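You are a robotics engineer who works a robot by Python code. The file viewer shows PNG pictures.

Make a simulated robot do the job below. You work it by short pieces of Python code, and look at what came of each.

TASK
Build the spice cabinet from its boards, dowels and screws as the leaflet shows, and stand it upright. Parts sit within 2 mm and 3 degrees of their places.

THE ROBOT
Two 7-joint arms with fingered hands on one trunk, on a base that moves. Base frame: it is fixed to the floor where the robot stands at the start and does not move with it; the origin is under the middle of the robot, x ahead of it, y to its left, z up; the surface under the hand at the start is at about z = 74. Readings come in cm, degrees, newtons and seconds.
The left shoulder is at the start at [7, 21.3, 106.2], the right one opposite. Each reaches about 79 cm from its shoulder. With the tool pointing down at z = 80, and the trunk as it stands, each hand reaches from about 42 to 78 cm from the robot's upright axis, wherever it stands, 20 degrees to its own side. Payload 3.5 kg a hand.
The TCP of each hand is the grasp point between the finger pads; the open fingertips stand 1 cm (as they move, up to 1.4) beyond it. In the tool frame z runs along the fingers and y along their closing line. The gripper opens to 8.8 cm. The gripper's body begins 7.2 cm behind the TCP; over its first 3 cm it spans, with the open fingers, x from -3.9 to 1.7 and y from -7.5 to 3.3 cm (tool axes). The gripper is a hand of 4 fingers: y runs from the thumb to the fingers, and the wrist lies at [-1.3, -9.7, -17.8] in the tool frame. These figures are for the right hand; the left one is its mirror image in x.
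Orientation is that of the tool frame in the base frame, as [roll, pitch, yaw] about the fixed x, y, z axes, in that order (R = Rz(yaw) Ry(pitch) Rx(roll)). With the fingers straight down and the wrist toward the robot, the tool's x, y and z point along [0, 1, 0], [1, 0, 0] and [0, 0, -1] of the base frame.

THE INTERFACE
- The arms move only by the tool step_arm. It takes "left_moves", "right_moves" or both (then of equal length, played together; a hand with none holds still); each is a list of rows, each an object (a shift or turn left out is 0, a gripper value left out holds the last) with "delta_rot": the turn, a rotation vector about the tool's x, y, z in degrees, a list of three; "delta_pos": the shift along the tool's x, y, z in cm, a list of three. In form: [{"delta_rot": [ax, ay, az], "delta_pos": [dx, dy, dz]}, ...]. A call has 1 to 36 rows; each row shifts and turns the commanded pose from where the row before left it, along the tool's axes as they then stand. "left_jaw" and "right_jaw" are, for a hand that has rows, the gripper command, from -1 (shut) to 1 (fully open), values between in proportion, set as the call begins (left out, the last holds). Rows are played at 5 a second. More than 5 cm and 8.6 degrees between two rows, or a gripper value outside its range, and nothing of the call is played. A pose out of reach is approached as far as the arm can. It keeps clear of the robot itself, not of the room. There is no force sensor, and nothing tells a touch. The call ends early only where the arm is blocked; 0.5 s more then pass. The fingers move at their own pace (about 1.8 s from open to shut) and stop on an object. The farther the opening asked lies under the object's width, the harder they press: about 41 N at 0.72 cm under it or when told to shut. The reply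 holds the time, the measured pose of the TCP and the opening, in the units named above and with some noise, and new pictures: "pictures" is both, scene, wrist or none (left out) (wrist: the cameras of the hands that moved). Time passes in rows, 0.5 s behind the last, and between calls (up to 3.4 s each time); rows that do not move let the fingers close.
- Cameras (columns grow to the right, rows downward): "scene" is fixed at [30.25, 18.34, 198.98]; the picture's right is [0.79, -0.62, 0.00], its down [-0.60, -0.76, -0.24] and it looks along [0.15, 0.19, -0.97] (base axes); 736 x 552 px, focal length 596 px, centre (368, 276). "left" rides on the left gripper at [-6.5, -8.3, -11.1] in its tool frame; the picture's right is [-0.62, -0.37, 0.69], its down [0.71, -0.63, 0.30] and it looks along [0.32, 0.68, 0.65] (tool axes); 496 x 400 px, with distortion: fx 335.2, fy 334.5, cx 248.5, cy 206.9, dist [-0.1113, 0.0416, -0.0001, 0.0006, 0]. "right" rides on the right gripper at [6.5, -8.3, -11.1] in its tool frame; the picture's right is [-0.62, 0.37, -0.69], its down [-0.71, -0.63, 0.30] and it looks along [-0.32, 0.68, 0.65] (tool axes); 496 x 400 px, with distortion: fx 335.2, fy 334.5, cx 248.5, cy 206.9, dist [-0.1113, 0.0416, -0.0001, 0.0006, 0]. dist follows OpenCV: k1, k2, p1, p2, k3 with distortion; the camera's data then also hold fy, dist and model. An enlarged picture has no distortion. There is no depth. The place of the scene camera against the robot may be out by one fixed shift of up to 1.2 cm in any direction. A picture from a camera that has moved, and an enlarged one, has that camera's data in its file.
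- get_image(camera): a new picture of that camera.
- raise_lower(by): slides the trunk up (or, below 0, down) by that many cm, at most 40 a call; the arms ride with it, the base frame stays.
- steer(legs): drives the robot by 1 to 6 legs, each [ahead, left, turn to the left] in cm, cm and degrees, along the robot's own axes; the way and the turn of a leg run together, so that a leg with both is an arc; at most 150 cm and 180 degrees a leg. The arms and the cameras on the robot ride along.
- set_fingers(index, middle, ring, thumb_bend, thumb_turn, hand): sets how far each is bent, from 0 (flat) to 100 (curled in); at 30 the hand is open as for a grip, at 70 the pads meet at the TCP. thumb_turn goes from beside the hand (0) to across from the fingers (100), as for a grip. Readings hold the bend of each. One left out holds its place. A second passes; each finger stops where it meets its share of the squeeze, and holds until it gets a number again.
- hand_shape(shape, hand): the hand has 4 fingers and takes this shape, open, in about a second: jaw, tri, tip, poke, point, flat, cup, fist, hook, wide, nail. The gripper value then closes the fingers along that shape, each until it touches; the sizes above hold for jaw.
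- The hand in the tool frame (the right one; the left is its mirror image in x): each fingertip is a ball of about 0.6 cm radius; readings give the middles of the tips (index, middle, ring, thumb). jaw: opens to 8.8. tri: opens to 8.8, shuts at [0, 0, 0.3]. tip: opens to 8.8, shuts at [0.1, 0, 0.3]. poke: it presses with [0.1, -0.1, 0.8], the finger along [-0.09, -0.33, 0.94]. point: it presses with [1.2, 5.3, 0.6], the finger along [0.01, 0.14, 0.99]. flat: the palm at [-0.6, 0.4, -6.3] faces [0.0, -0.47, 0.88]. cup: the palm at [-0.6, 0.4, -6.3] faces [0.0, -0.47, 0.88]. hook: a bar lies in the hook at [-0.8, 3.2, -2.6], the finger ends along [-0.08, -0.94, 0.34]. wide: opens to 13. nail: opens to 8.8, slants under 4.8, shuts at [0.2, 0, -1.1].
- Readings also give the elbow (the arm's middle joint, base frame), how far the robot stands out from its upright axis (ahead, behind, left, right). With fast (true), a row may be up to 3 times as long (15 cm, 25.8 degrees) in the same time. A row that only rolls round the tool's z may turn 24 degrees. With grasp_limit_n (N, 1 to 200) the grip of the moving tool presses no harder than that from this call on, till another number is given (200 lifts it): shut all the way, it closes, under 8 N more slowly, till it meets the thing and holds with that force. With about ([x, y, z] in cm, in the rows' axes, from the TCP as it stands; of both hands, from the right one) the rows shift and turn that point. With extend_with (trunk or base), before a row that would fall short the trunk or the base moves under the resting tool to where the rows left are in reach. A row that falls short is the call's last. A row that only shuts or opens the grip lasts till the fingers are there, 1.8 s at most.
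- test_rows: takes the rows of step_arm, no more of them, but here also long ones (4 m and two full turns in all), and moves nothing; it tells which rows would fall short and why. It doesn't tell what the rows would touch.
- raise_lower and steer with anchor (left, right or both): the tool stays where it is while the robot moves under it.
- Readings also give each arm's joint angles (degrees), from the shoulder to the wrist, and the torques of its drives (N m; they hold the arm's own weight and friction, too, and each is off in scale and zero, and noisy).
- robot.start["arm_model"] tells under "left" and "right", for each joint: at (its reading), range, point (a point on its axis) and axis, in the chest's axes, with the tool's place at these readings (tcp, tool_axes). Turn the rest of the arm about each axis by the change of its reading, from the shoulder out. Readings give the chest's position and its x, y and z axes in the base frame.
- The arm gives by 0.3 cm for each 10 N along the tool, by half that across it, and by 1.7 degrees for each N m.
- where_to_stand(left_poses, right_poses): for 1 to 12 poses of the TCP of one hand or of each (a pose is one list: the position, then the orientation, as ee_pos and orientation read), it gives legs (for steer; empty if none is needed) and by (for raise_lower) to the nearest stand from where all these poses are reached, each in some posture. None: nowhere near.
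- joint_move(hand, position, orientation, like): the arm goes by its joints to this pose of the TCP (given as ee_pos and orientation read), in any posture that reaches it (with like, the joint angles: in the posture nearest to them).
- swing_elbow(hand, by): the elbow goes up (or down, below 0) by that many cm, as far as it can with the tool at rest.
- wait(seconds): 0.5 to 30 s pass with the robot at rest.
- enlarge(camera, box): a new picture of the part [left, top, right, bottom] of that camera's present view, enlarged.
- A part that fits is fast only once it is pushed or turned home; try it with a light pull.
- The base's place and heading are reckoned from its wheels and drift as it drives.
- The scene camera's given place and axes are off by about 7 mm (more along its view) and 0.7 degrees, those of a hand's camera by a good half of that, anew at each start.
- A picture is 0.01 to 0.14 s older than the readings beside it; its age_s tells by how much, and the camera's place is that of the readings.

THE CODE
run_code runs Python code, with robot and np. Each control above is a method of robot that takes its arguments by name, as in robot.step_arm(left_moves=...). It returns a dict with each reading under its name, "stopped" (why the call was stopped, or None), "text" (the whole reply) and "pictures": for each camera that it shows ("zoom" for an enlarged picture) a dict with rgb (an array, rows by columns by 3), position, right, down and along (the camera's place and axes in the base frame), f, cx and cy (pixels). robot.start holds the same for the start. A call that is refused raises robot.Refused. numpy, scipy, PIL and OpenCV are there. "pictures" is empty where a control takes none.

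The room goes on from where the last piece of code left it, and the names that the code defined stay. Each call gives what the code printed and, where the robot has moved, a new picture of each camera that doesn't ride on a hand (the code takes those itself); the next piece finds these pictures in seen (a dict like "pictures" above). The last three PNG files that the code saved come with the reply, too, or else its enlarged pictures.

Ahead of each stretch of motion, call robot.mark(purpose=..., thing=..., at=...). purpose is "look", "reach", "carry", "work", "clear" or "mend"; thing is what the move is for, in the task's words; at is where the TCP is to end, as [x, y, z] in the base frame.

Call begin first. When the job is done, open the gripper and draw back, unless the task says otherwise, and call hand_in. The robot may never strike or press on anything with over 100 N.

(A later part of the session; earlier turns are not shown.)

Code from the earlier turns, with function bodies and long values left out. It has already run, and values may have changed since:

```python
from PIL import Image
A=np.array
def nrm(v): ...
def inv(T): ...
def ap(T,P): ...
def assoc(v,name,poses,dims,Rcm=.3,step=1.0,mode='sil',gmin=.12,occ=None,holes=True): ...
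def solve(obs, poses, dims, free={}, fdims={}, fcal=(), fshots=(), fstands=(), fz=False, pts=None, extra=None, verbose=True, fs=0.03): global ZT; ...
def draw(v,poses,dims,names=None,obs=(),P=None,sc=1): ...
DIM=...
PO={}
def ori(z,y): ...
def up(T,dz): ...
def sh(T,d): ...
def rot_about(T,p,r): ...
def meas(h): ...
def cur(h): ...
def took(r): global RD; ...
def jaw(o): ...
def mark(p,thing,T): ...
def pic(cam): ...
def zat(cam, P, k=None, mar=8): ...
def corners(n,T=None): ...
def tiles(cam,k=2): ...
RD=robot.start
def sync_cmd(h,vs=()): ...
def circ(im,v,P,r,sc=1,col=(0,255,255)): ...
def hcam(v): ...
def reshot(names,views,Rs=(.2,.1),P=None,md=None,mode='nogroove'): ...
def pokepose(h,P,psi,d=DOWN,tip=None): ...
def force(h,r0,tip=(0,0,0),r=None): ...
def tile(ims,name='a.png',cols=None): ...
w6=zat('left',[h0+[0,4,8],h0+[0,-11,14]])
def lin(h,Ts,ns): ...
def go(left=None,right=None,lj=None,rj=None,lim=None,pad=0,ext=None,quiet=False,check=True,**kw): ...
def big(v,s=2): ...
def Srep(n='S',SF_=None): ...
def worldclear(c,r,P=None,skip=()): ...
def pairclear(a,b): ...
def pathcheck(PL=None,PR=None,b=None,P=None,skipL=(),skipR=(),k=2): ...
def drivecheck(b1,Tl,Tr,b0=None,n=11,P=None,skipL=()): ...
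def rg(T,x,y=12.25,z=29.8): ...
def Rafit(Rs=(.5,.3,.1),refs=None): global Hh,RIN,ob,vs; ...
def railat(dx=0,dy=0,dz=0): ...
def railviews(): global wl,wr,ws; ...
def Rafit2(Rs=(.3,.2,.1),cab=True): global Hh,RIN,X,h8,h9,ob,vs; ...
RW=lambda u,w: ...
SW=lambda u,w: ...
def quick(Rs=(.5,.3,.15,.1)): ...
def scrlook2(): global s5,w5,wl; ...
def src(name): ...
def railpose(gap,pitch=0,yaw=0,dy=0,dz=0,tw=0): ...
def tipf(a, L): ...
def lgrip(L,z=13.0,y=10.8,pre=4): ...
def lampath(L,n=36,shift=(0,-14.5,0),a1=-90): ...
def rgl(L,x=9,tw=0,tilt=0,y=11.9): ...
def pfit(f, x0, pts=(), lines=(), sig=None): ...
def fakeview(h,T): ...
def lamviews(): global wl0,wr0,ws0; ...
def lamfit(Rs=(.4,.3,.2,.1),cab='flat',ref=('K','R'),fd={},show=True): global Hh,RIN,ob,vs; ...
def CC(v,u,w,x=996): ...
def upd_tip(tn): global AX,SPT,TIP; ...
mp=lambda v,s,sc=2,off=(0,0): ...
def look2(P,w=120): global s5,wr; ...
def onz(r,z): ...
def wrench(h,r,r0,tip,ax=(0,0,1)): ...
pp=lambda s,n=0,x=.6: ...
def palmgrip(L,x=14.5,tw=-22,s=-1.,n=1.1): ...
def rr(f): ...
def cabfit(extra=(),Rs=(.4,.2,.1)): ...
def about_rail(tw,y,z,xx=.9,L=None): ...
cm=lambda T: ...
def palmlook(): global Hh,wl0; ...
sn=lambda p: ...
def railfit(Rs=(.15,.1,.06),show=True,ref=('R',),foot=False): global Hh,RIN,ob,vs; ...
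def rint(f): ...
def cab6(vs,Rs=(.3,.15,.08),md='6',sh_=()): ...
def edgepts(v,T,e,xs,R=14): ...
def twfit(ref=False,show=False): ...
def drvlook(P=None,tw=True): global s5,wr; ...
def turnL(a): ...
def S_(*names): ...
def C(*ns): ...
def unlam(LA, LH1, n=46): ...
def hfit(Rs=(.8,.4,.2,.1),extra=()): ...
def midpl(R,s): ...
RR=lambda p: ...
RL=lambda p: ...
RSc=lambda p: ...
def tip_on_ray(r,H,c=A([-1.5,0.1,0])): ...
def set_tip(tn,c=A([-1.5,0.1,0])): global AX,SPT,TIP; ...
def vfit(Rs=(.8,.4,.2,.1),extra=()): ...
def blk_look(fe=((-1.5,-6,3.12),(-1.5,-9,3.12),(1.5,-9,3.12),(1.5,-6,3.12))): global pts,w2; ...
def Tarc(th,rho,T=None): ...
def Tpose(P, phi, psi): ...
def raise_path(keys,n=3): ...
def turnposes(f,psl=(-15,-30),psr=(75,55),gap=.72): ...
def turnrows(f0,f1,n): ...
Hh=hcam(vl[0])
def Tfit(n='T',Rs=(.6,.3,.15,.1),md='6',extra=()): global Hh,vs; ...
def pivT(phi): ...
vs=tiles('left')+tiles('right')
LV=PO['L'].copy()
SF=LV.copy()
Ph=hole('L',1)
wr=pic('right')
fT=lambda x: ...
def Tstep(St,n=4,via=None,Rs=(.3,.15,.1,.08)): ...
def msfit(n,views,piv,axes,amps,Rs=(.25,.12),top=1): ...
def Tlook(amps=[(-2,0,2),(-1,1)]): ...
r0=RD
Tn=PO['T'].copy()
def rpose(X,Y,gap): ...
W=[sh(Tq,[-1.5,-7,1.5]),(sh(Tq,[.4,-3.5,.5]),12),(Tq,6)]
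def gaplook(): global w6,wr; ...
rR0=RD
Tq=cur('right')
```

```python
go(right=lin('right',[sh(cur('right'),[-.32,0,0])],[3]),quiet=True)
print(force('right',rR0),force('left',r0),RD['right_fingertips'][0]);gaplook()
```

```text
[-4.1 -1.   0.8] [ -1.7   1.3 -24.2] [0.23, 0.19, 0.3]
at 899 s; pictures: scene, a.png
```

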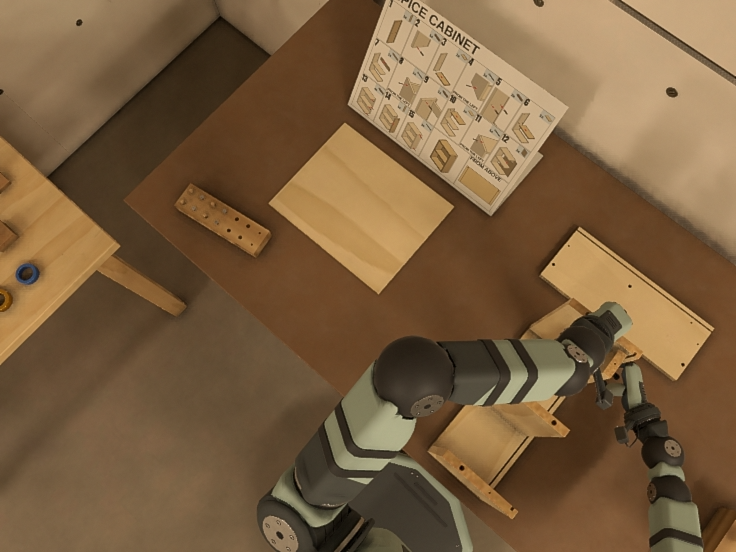

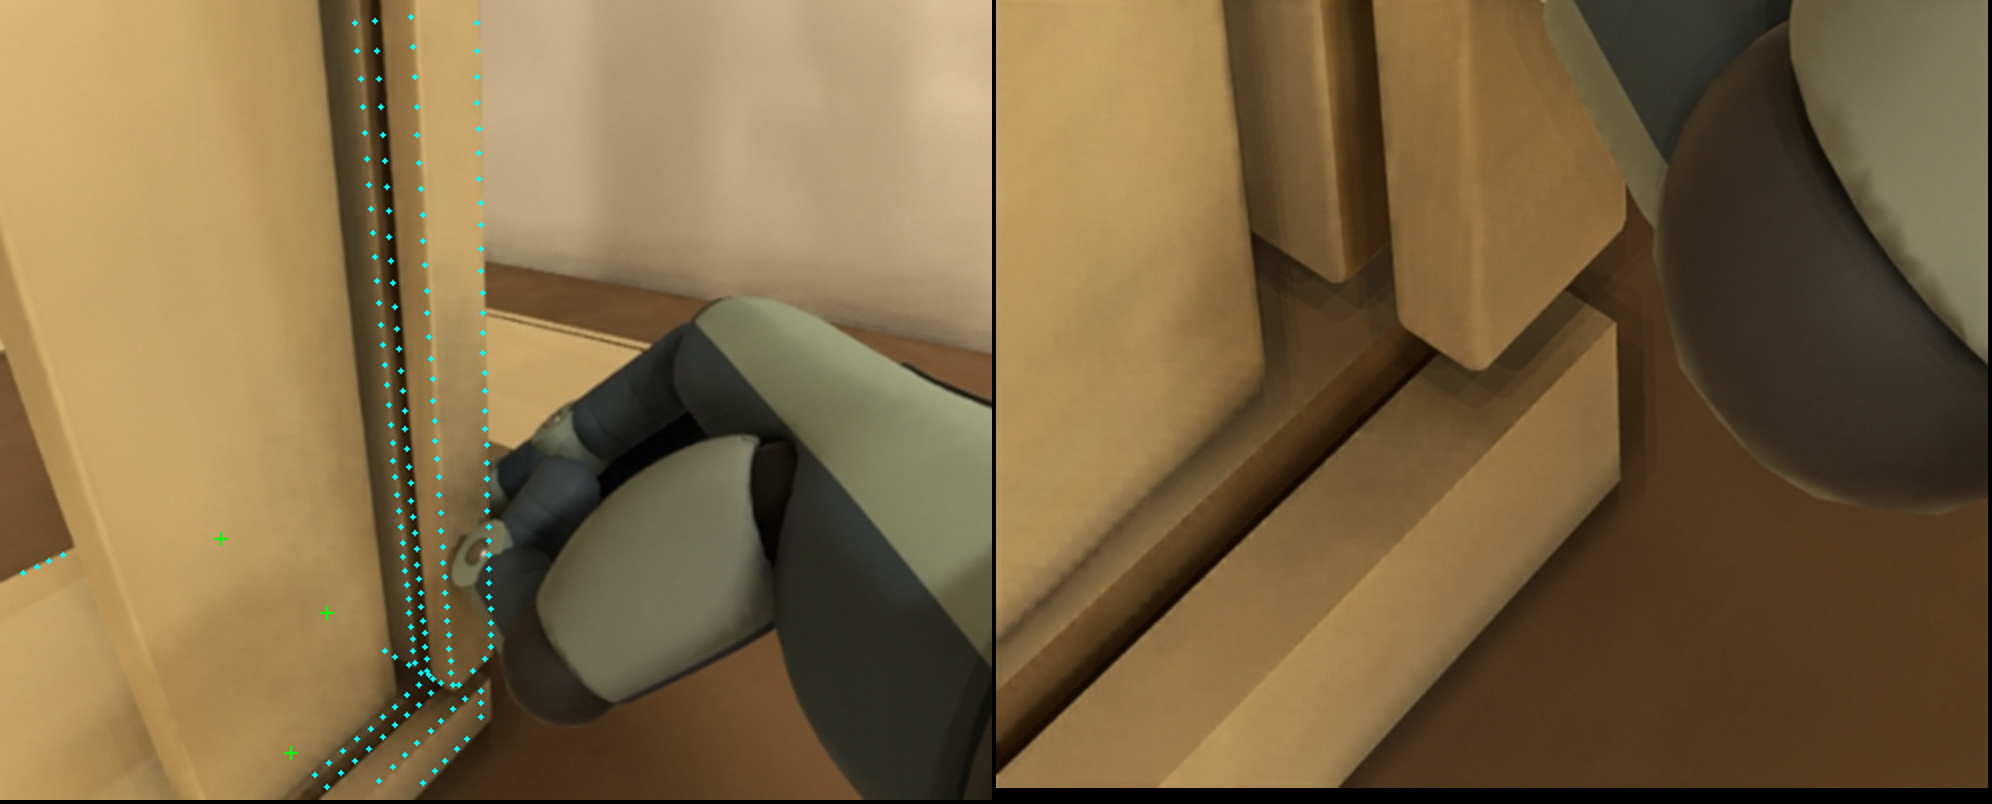

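```python
PO['T']=rot_about(up(SF,.68),Ph,[0,0,.8])
def Trel(Rs=(.25,.15,.08)):
    global vs,Hh
    vR=tiles('right')+[zat('right',ap(LV,[2,14,33]),k=4)];vl=tiles('left');vs=vl+vR+[zat('scene',corners('T'),mar=25)]
    reshot(['L','Ra'],vR,mode='all',Rs=(.3,.15,.08));reshot(['L','Ra','R'],vl,mode='sil',Rs=(.2,.1))
    for Rc in Rs:
        ob=sum([assoc(v,'T',PO,DIM,Rc,mode='all',step=.3) for v in vs],[])+sum([assoc(v,k,PO,DIM,.08,mode='all',step=.3) for k in('L','Ra') for v in vl+vR],[])
        solve(ob,PO,DIM,{'T':'6'},fshots=[vl[0]['shot'],vR[0]['shot']],fs=.02,verbose=Rc==Rs[-1])
    Hh=hcam(vl[0]);Srep('T');print('gap to rail',[(ap(inv(LV)@PO['T'],[x_,12,32.5])[2]-32.3).round(2) for x_ in(1.5,24)])
    w=zat('left',ap(LV,[26.5,12,32.4]),k=3);tile([big(draw(vR[-1],PO,DIM,['T','L','Ra'])),big(draw(w,PO,DIM,['T','Ra']))],'a.png')
Trel()
```

```text
edges 157 med 0.007 p90 0.035 | pts 0 med 0.000 max 0.000
edges 201 med 0.010 p90 0.037 | pts 1 med 0.001 max 0.037
edges 1000 med 0.010 p90 0.050 | pts 0 med 0.000 max 0.000
pose [0.49 0.87 0.02 1.46 0.3  0.43]
hand in S [22.75  7.17 33.27] [ 54.85 -72.24 -58.86]
0 [ 0.09 -0.04  0.64]
1 [ 0.23 -0.03  0.59]
gap to rail [np.float64(0.5), np.float64(0.39)]
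at 899 s; pictures: a.png
```

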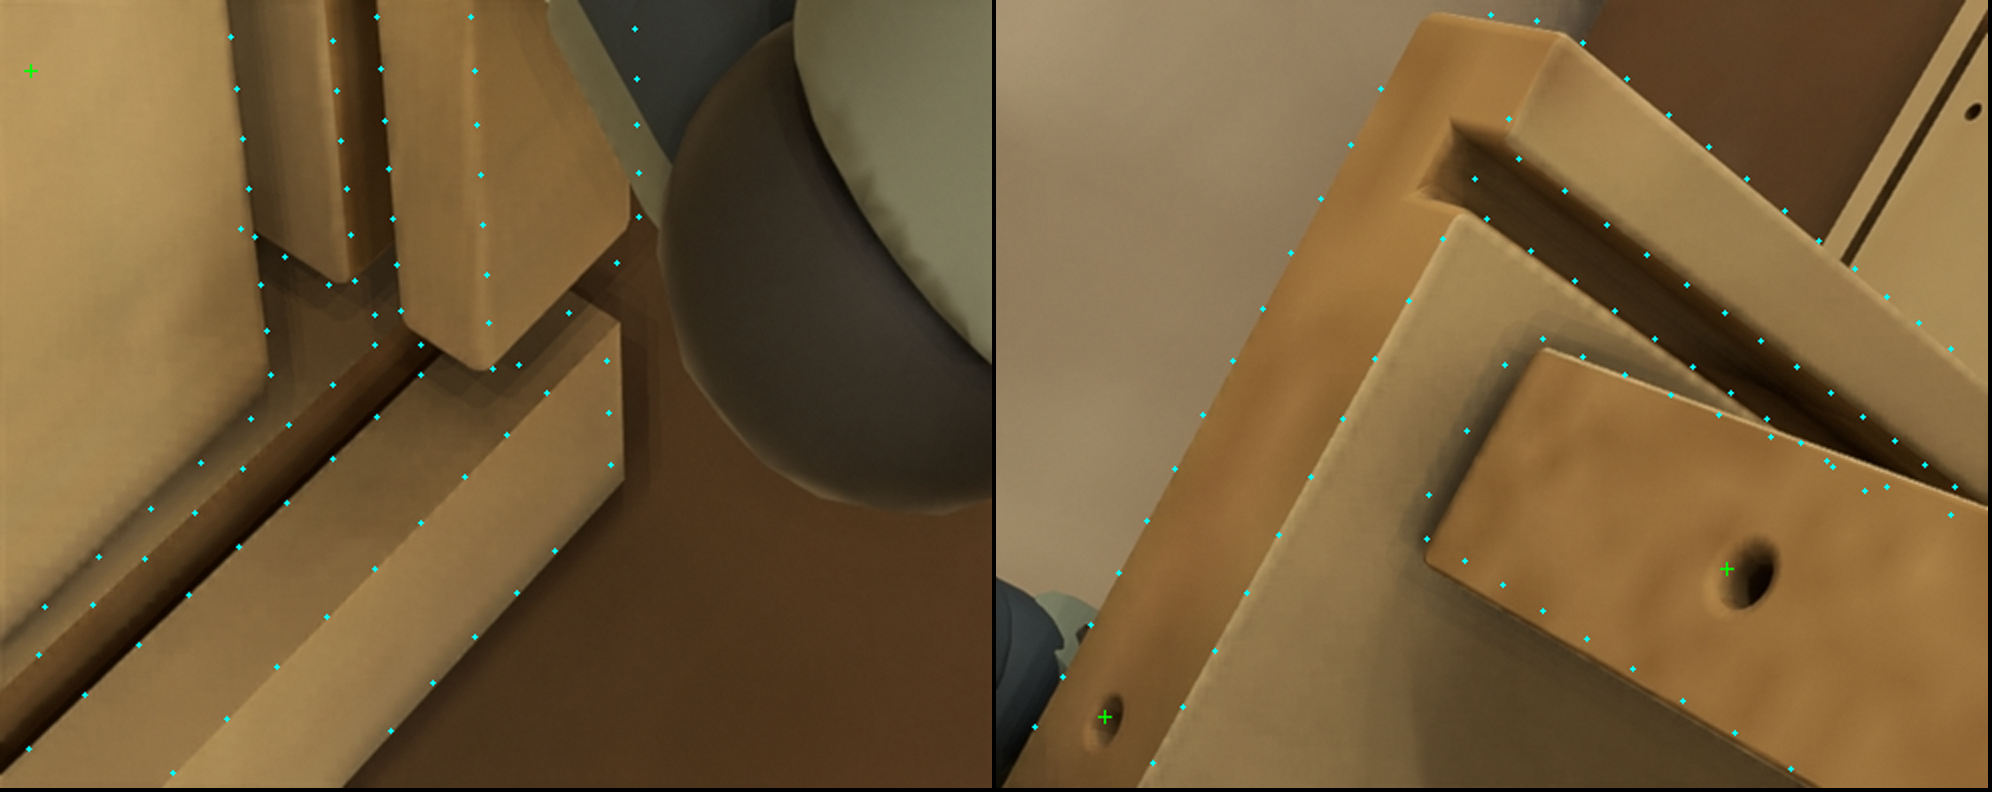

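```python
go(right=lin('right',[sh(cur('right'),[-.25,0,0])],[3]),quiet=True)
print(force('right',rR0),force('left',r0),RD['right_fingertips'][0]);gaplook()
```

```text
[-6.5  0.   1.5] [  0.4   1.1 -24.5] [0.25, 0.11, 0.38]
at 900 s; pictures: scene, a.png
```

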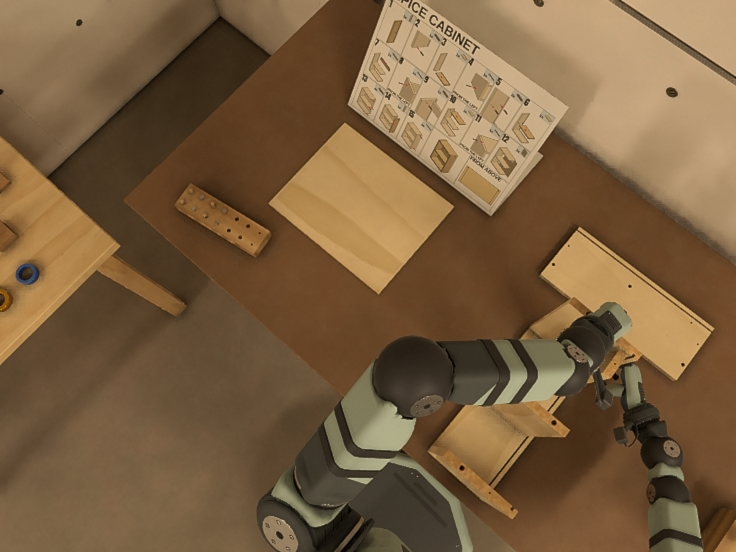

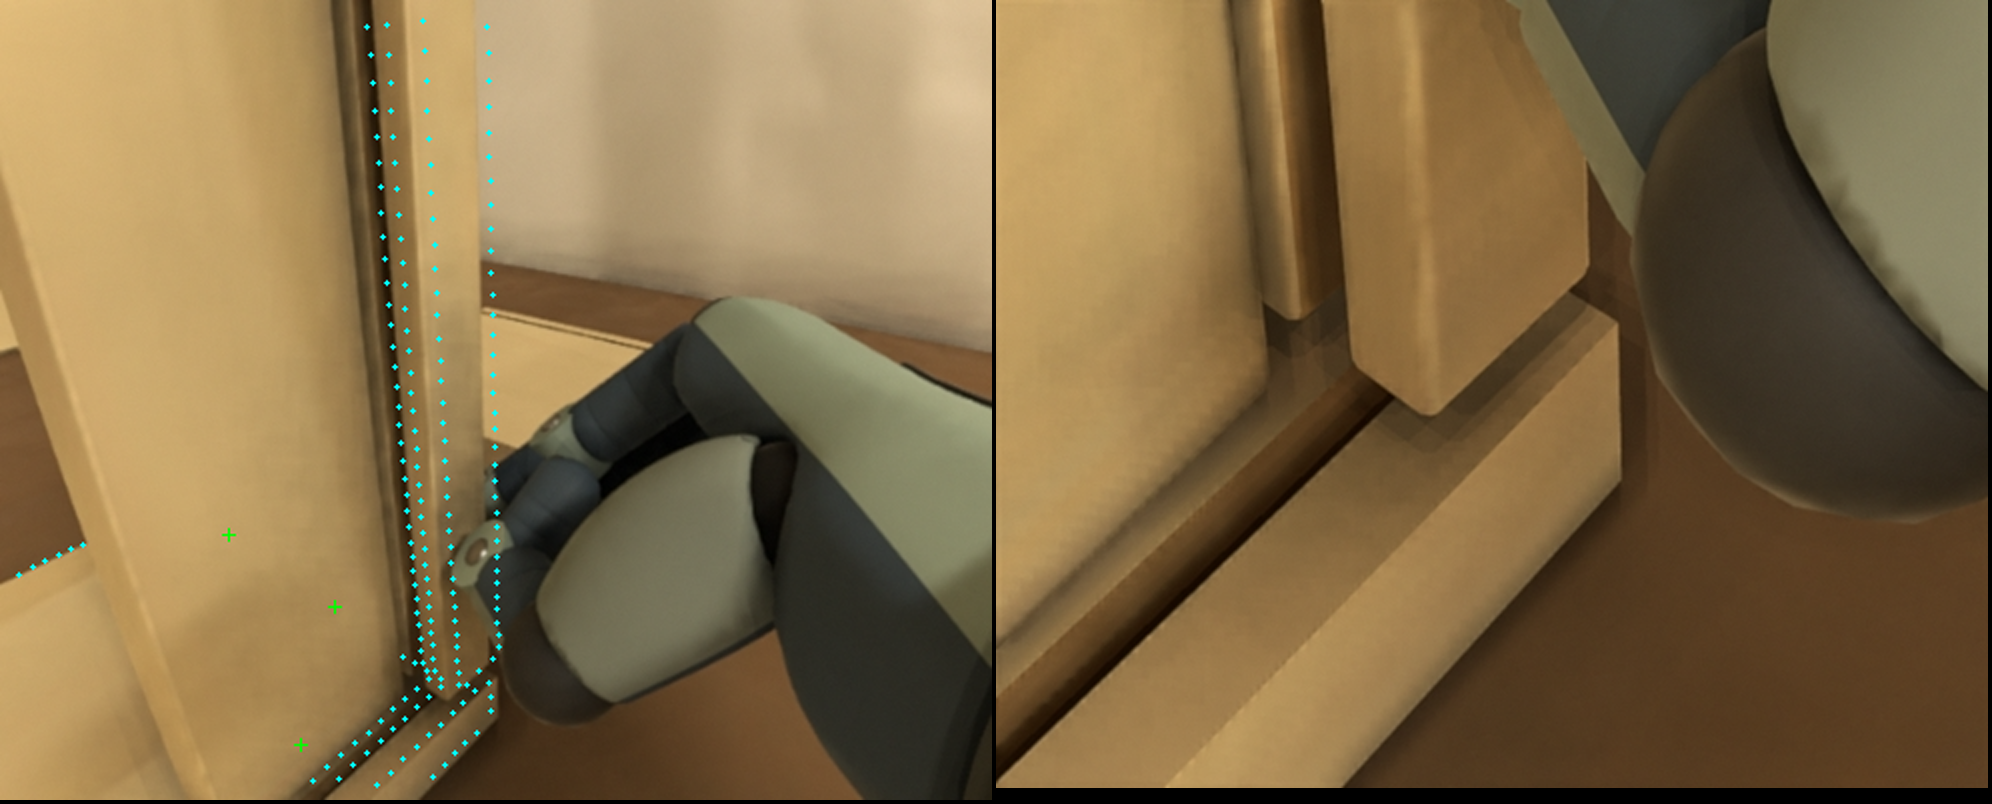

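```python
T0=cur('left');T1=sh(rot_about(T0,T0[:3,3],[0,0,7]),[.1,0,0])
go(right=lin('right',[sh(cur('right'),[1.75,0,0])],[5]),left=lin('left',[T1],[5]),quiet=True)
print(force('right',rR0),force('left',r0),RD['right_fingertips'][0],RD['left_fingertips']);gaplook()
```

```text
[-0.2 -0.5  0.2] [ -4.2   1.8 -21. ] [0.26, 0.02, 0.21] [[-0.47, 0.97, 0.38], [0.9, 0.68, 0.23], [2.27, 0.5, -0.1], [-0.47, -1.09, 0.04]]
at 902 s; pictures: scene, a.png
```

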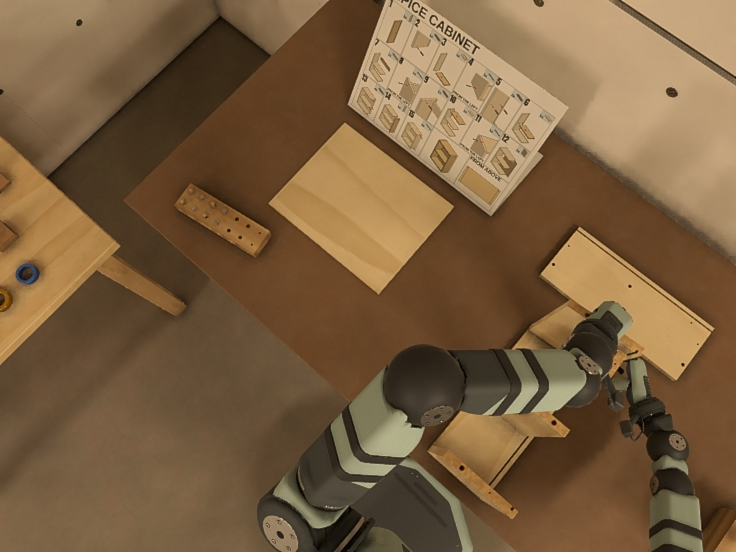

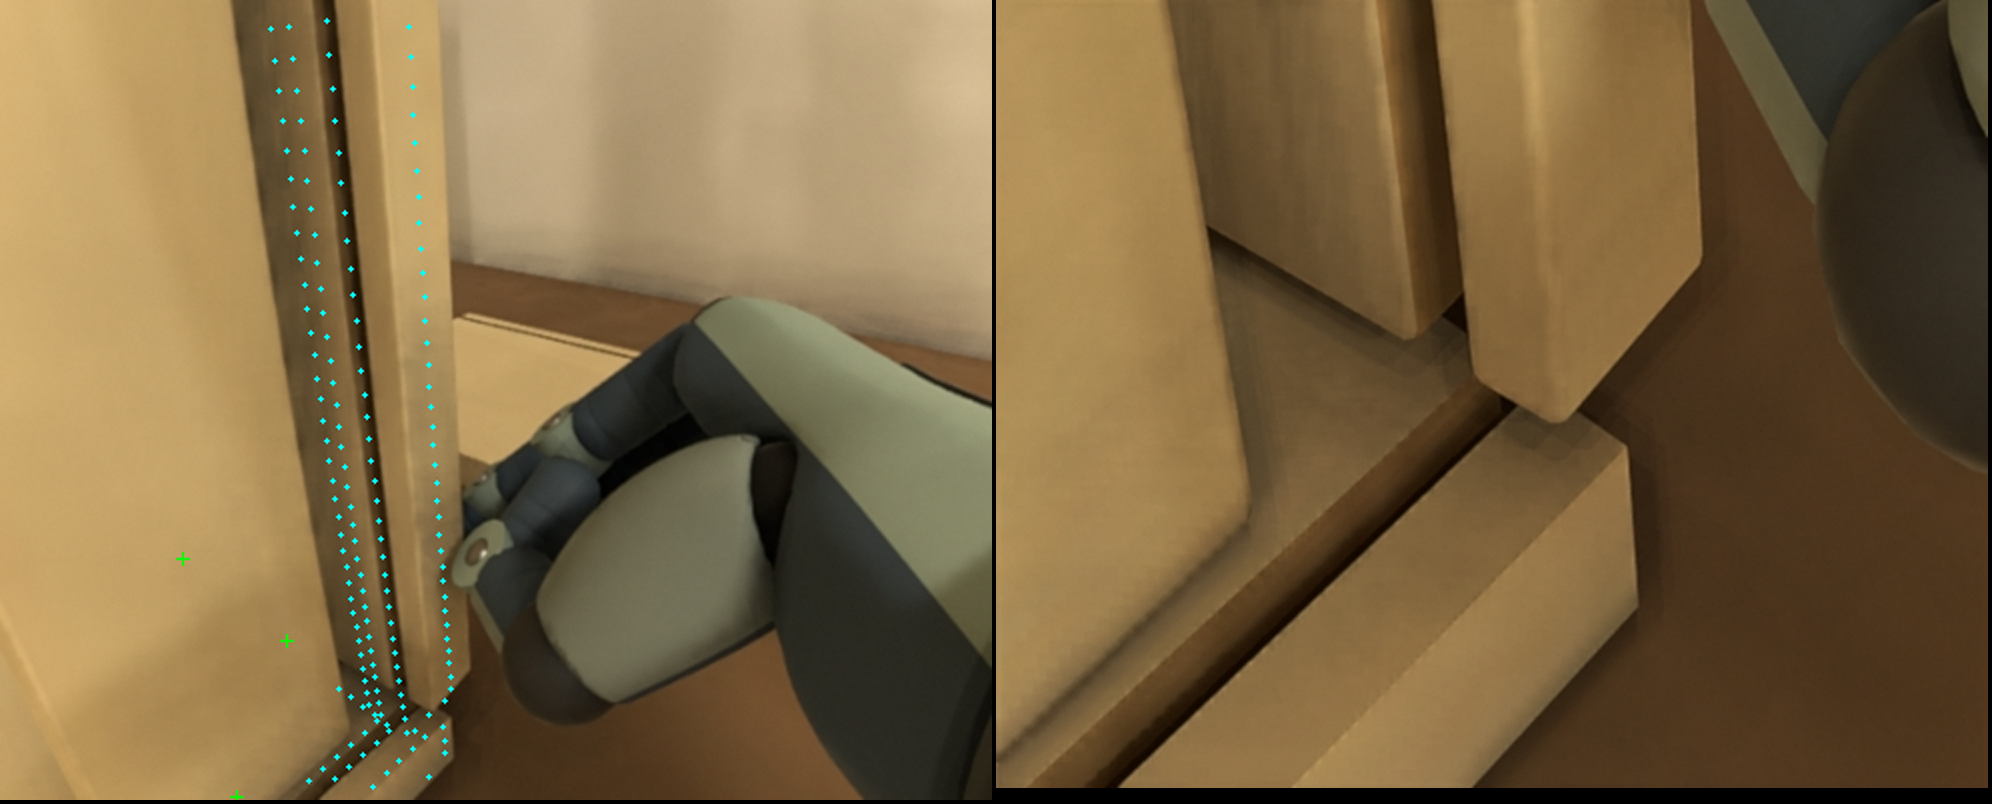

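```python
T0=cur('left');psi=-15;Ht=ap(LV,[26.5+.65,3.5,33.25]);Tp=pokepose('left',Ht,psi)
mark('clear','top board',up(T0,8))
go(left=A([up(T0,.6)]*3+list(lin('left',[up(T0,4.5),up(T0,8.3)],[3,2]))),lj=jaw(3.4),quiet=True)
took(robot.hand_shape(shape='poke',hand='left'));sync_cmd('left')
gaplook();Image.open('a.png').save('b.png')
mark('work','square the top board and press it home',Tp)
Rq=cur('right')
go(left=lin('left',[up(Tp,3.2),up(Tp,.9)],[5,3]),right=lin('right',[sh(Rq,[-.72,0,0])],[8]))
print(force('right',rR0),RD['right_fingertips'][0]);gaplook()
```

```text
left t 909 p [ 70.49  -1.63 102.69] dp [ 0.04  0.13 -0.12] dr [ 0.01  0.15 -0.12] open 0.0 q [144, 23, 35, 108, 22, 12, -19] elb [ 37.  22. 131.]
right t 909 p [ 72.39 -11.87  79.34] dp [ 0.09 -0.14 -0.23] dr [ 0.18  0.24 -0.39] open 0.0 q [70, 25, 76, 57, -8, -26, -47] elb [ 41. -41.  99.]
[-1.3 -0.8  0.3] [0.22, 0.01, 0.31]
at 909 s; pictures: scene, b.png, a.png
```

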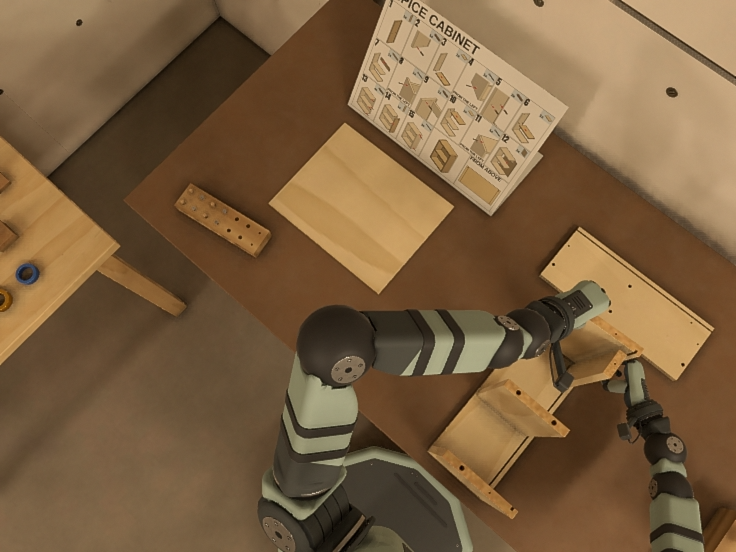

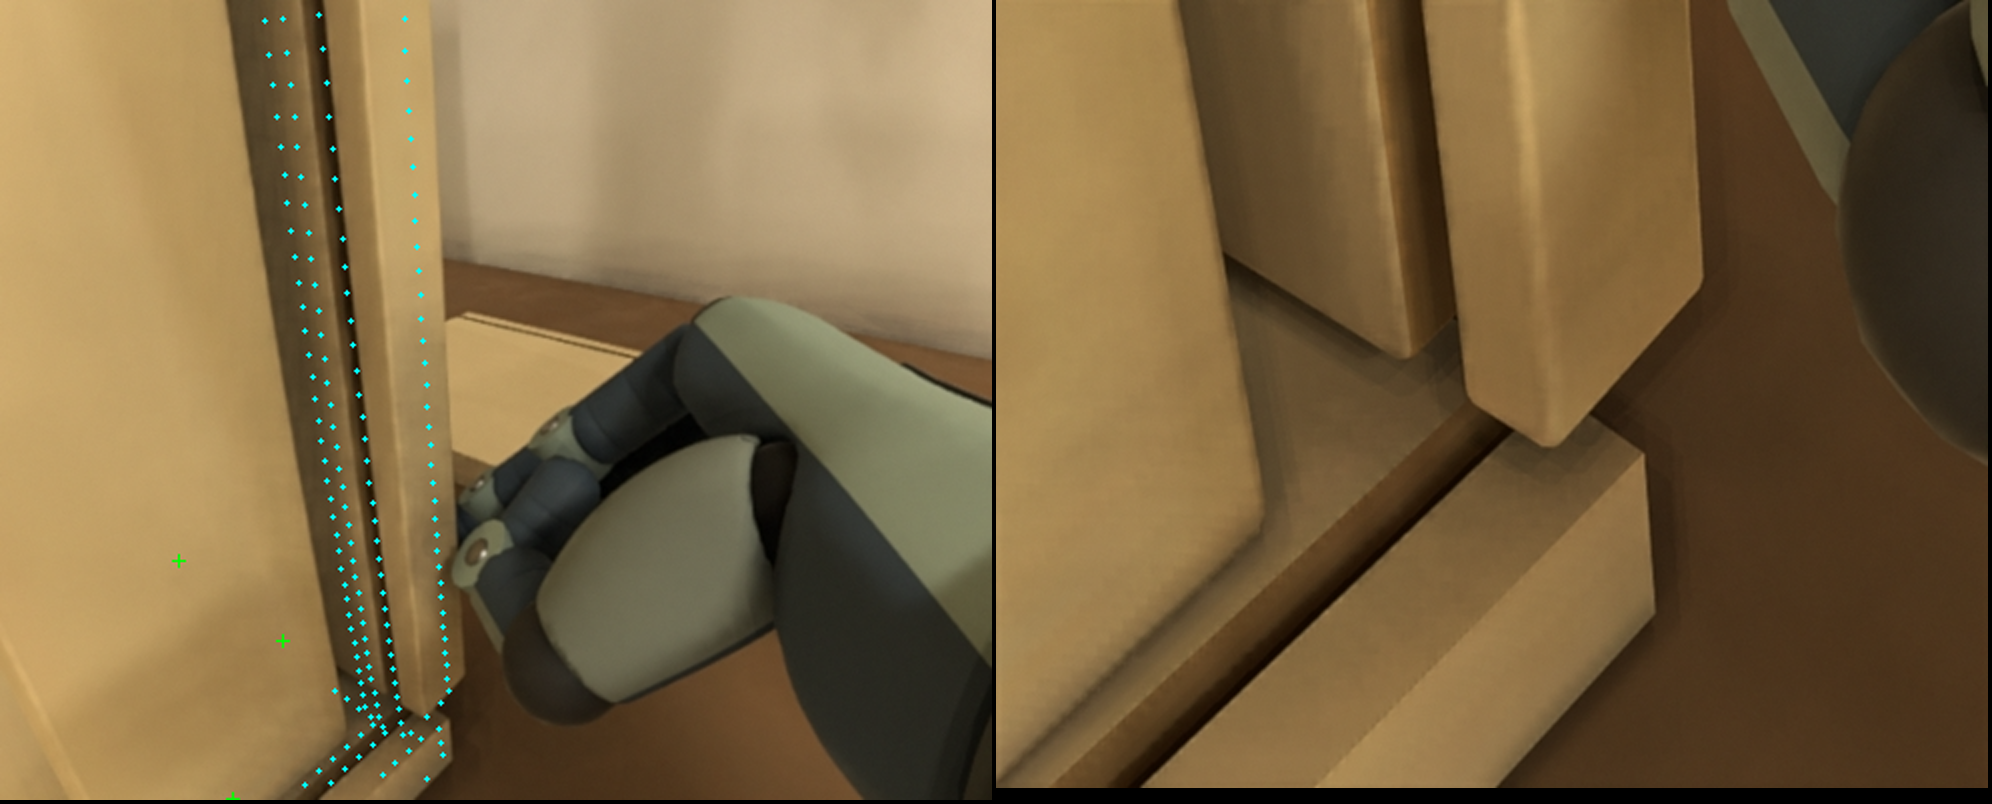

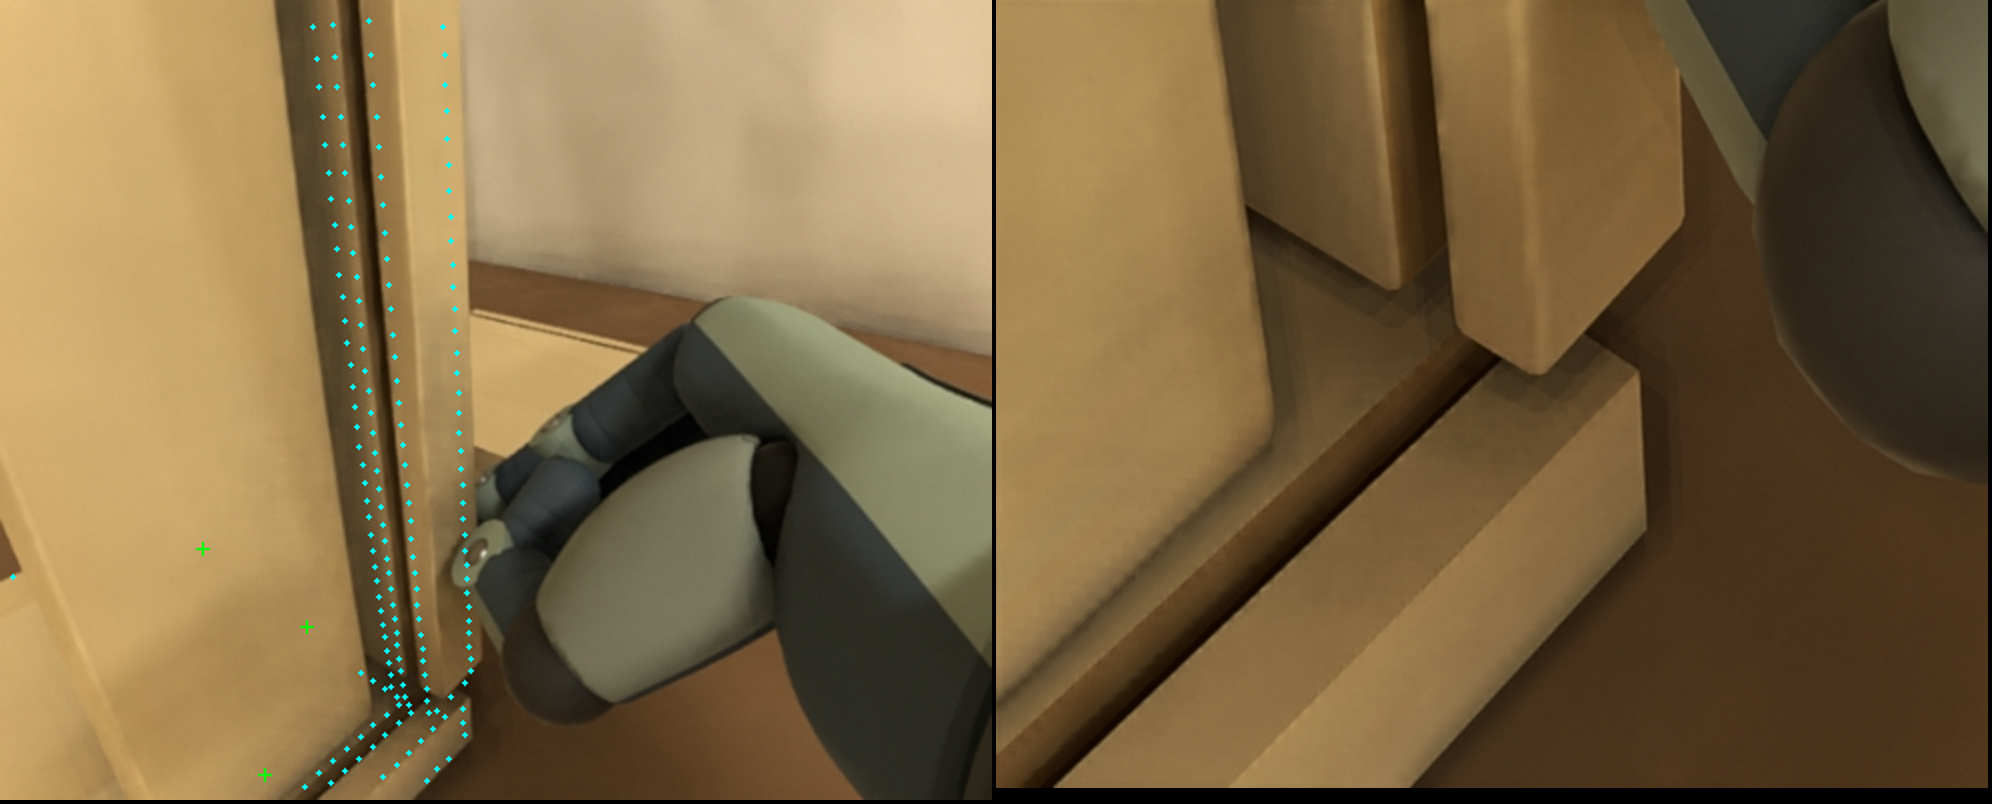

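```python
go(right=lin('right',[sh(cur('right'),[-.5,0,0])],[5]),quiet=True)
print(force('right',rR0),RD['right_fingertips'][0]);gaplook()
```

```text
[-2.3 -0.8  0.8] [0.22, 0.01, 0.31]
at 910 s; pictures: scene, a.png
```

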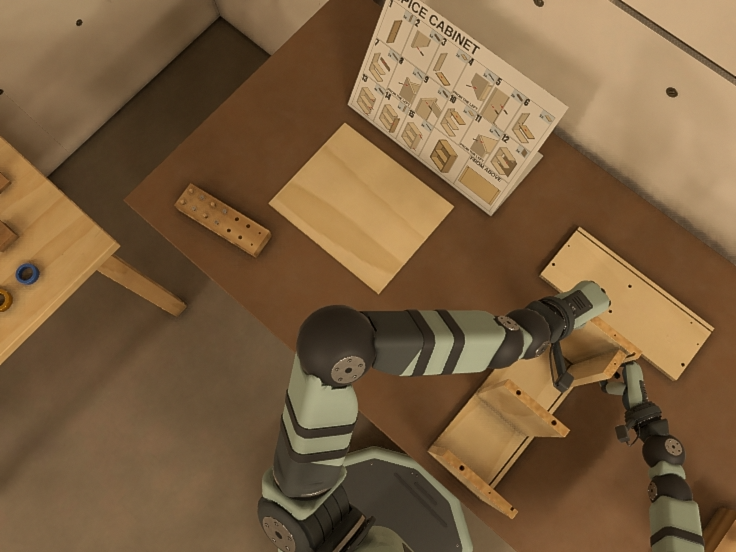

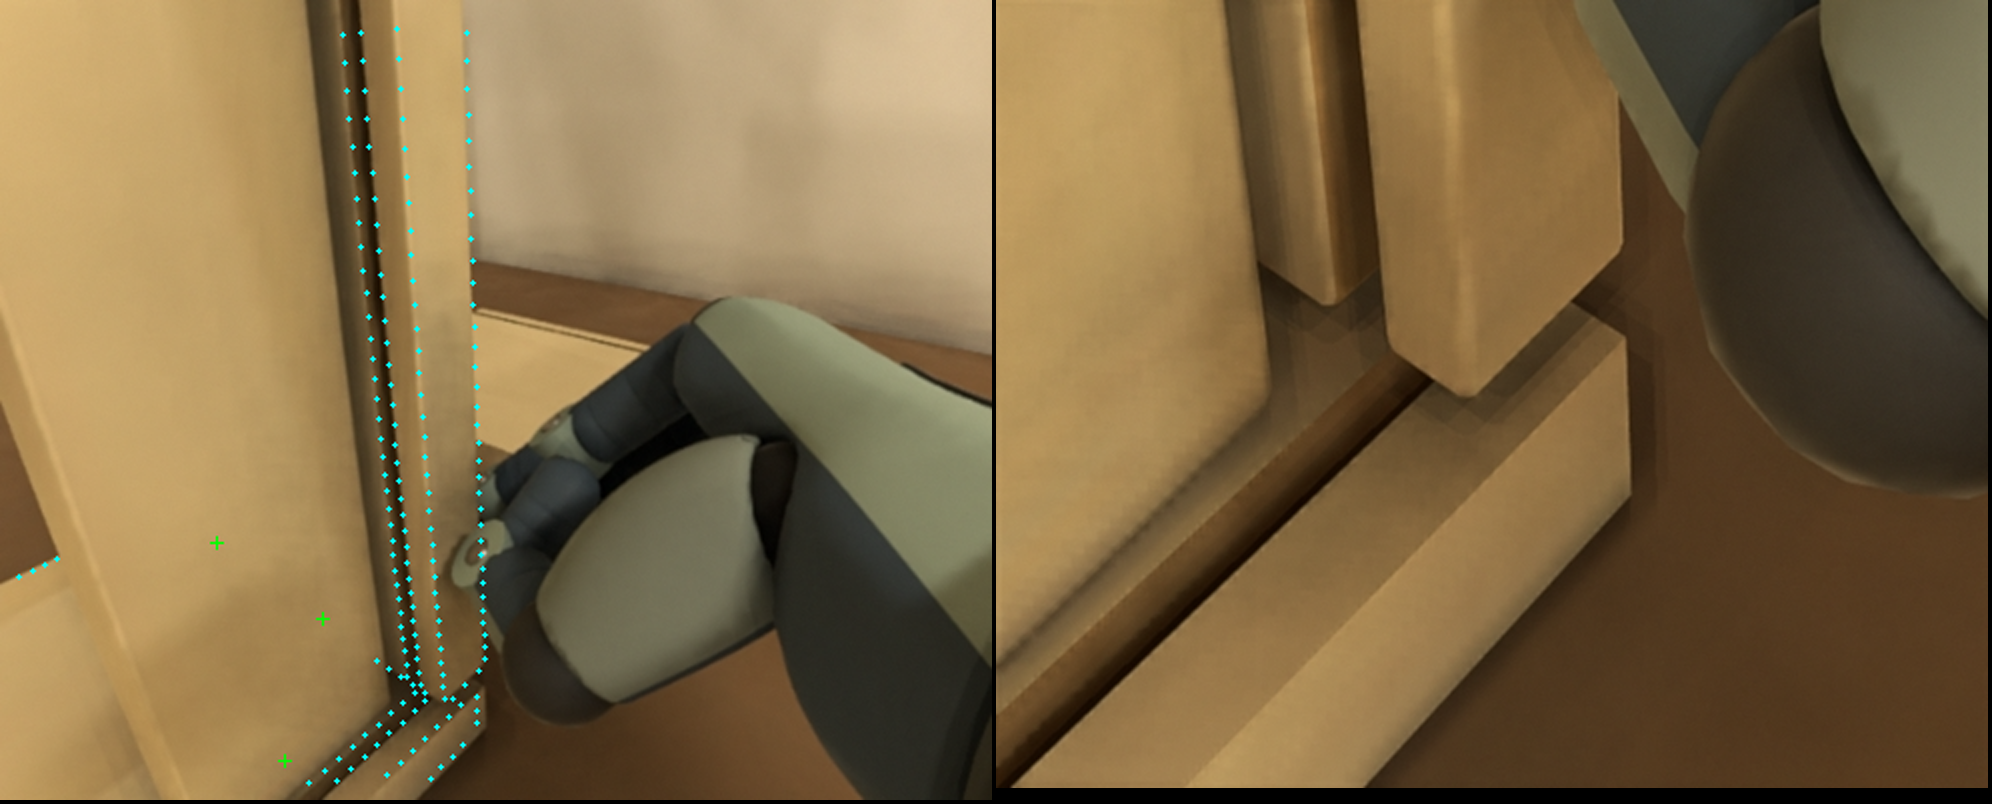

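```python
PO['T']=up(SF,.62);Trel(Rs=(.2,.1,.08))
Ht=ap(PO['T'],[26.5,3.5,33.25]);ft=ap(Hh,RD['left_fingertips'][0]);print(ft-Ht)
wl=zat('left',[Ht,Ht+[0,0,1]],k=4);im=big(draw(wl,PO,DIM,['T'])).copy();circ(im,wl,ft,.6,2)
sz=zat('scene',Ht,k=6);tile([im,draw(sz,PO,DIM,['T'],P=ft,sc=1.3)],'b.png')
```

```text
edges 137 med 0.005 p90 0.024 | pts 0 med 0.000 max 0.000
edges 56 med 0.013 p90 0.063 | pts 0 med 0.000 max 0.000
edges 698 med 0.010 p90 0.053 | pts 2 med 0.034 max 0.062
pose [0.52 0.4  0.04 0.55 0.04 0.03]
hand in S [28.21  3.24 32.83] [ 40.25 -67.94 -70.91]
0 [ 0.07 -0.08  0.54]
1 [ 0.12 -0.08  0.54]
gap to rail [np.float64(0.35), np.float64(0.34)]
[-0.37841817 -0.01376331  1.43550838]
at 910 s; pictures: a.png, b.png
```

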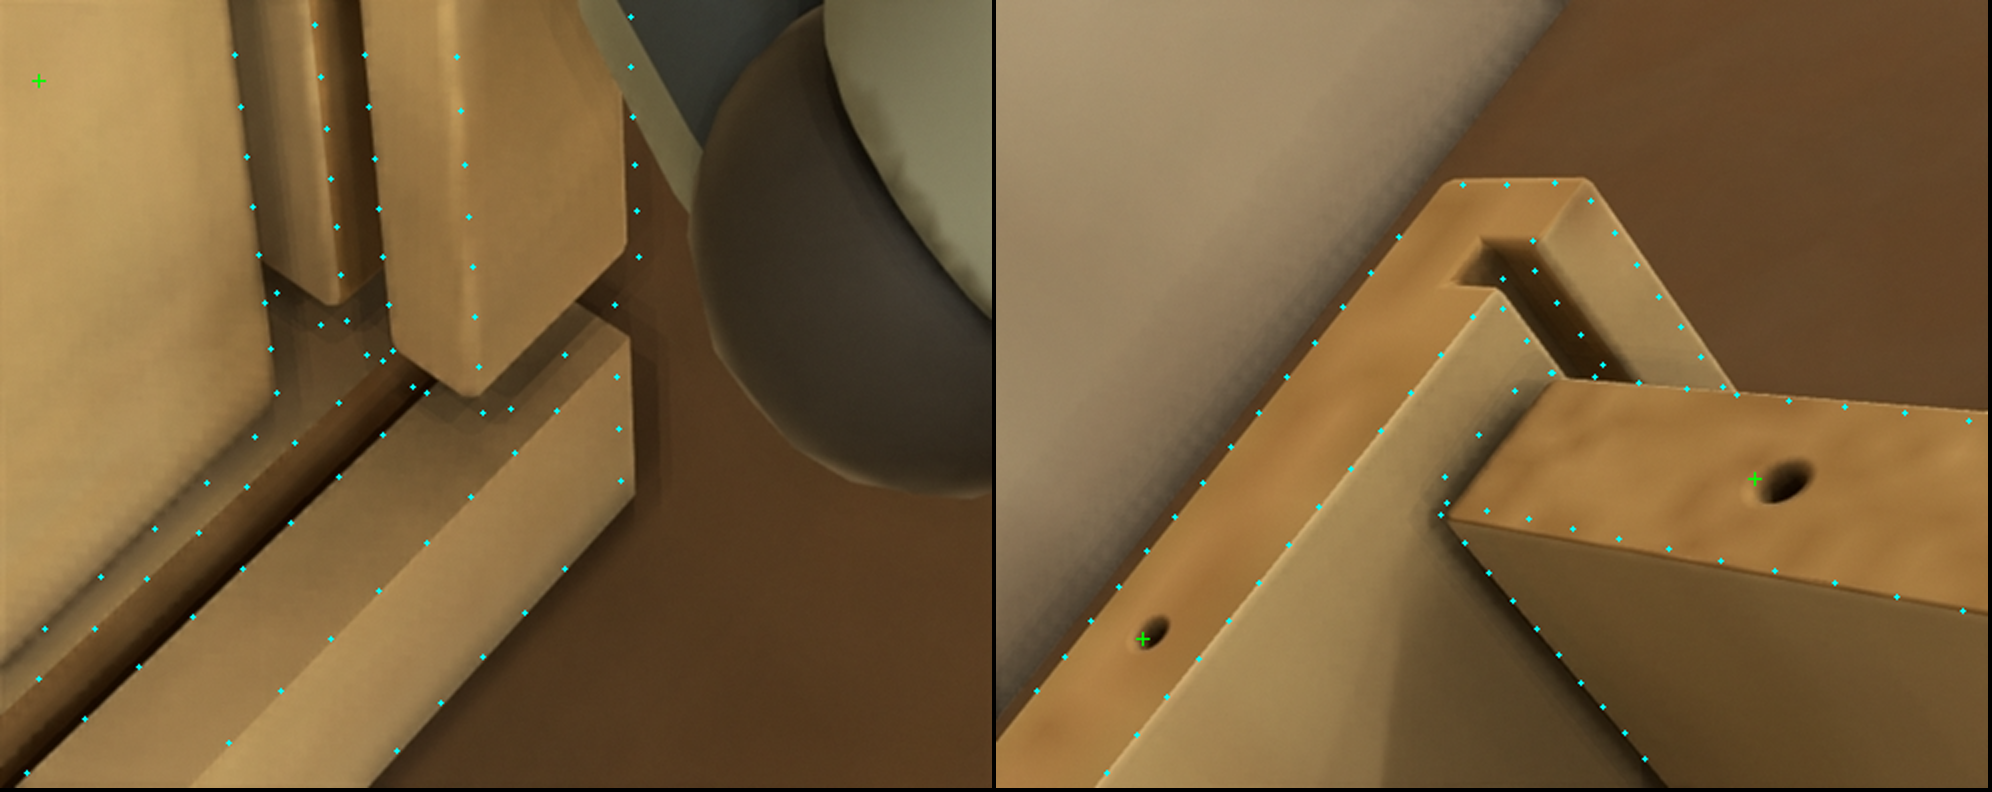

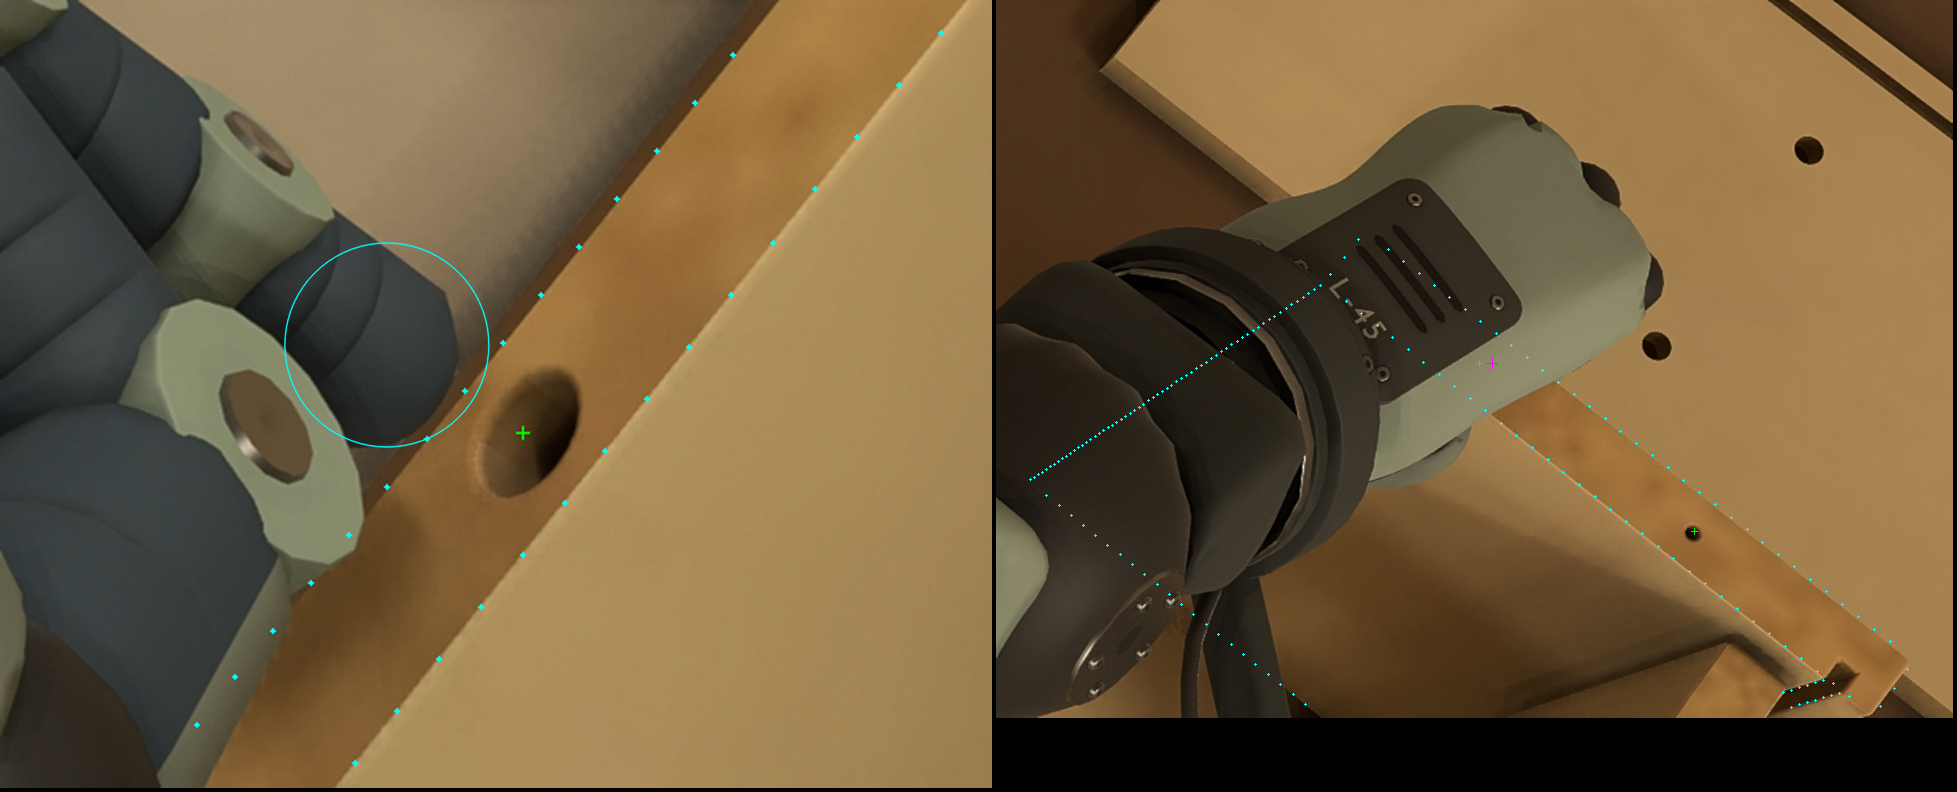

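```python
TP0=sh(cur('left'),[.15,0,0]);rP0=RD;m0=meas('left');Rq=cur('right')
mark('work','press top board home over its dowel',up(TP0,-4))
go(left=lin('left',[up(TP0,-.9),sh(TP0,[-.2,0,-3.9])],[2,9]),right=lin('right',[sh(Rq,[.1,0,0]),sh(Rq,[.1,0,-.5])],[2,9]),pad=1,quiet=True)
print('F',force('left',rP0),'moved',(meas('left')[:3,3]-m0[:3,3]).round(2),RD['left_fingertips'][0],force('right',rR0));gaplook()
```

```text
F [ -3.1   0.5 -19.8] moved [-0.02 -0.14 -2.43] [-0.14, 0.0, 0.2] [-0.6 -0.1  0.1]
at 913 s; pictures: scene, a.png
```

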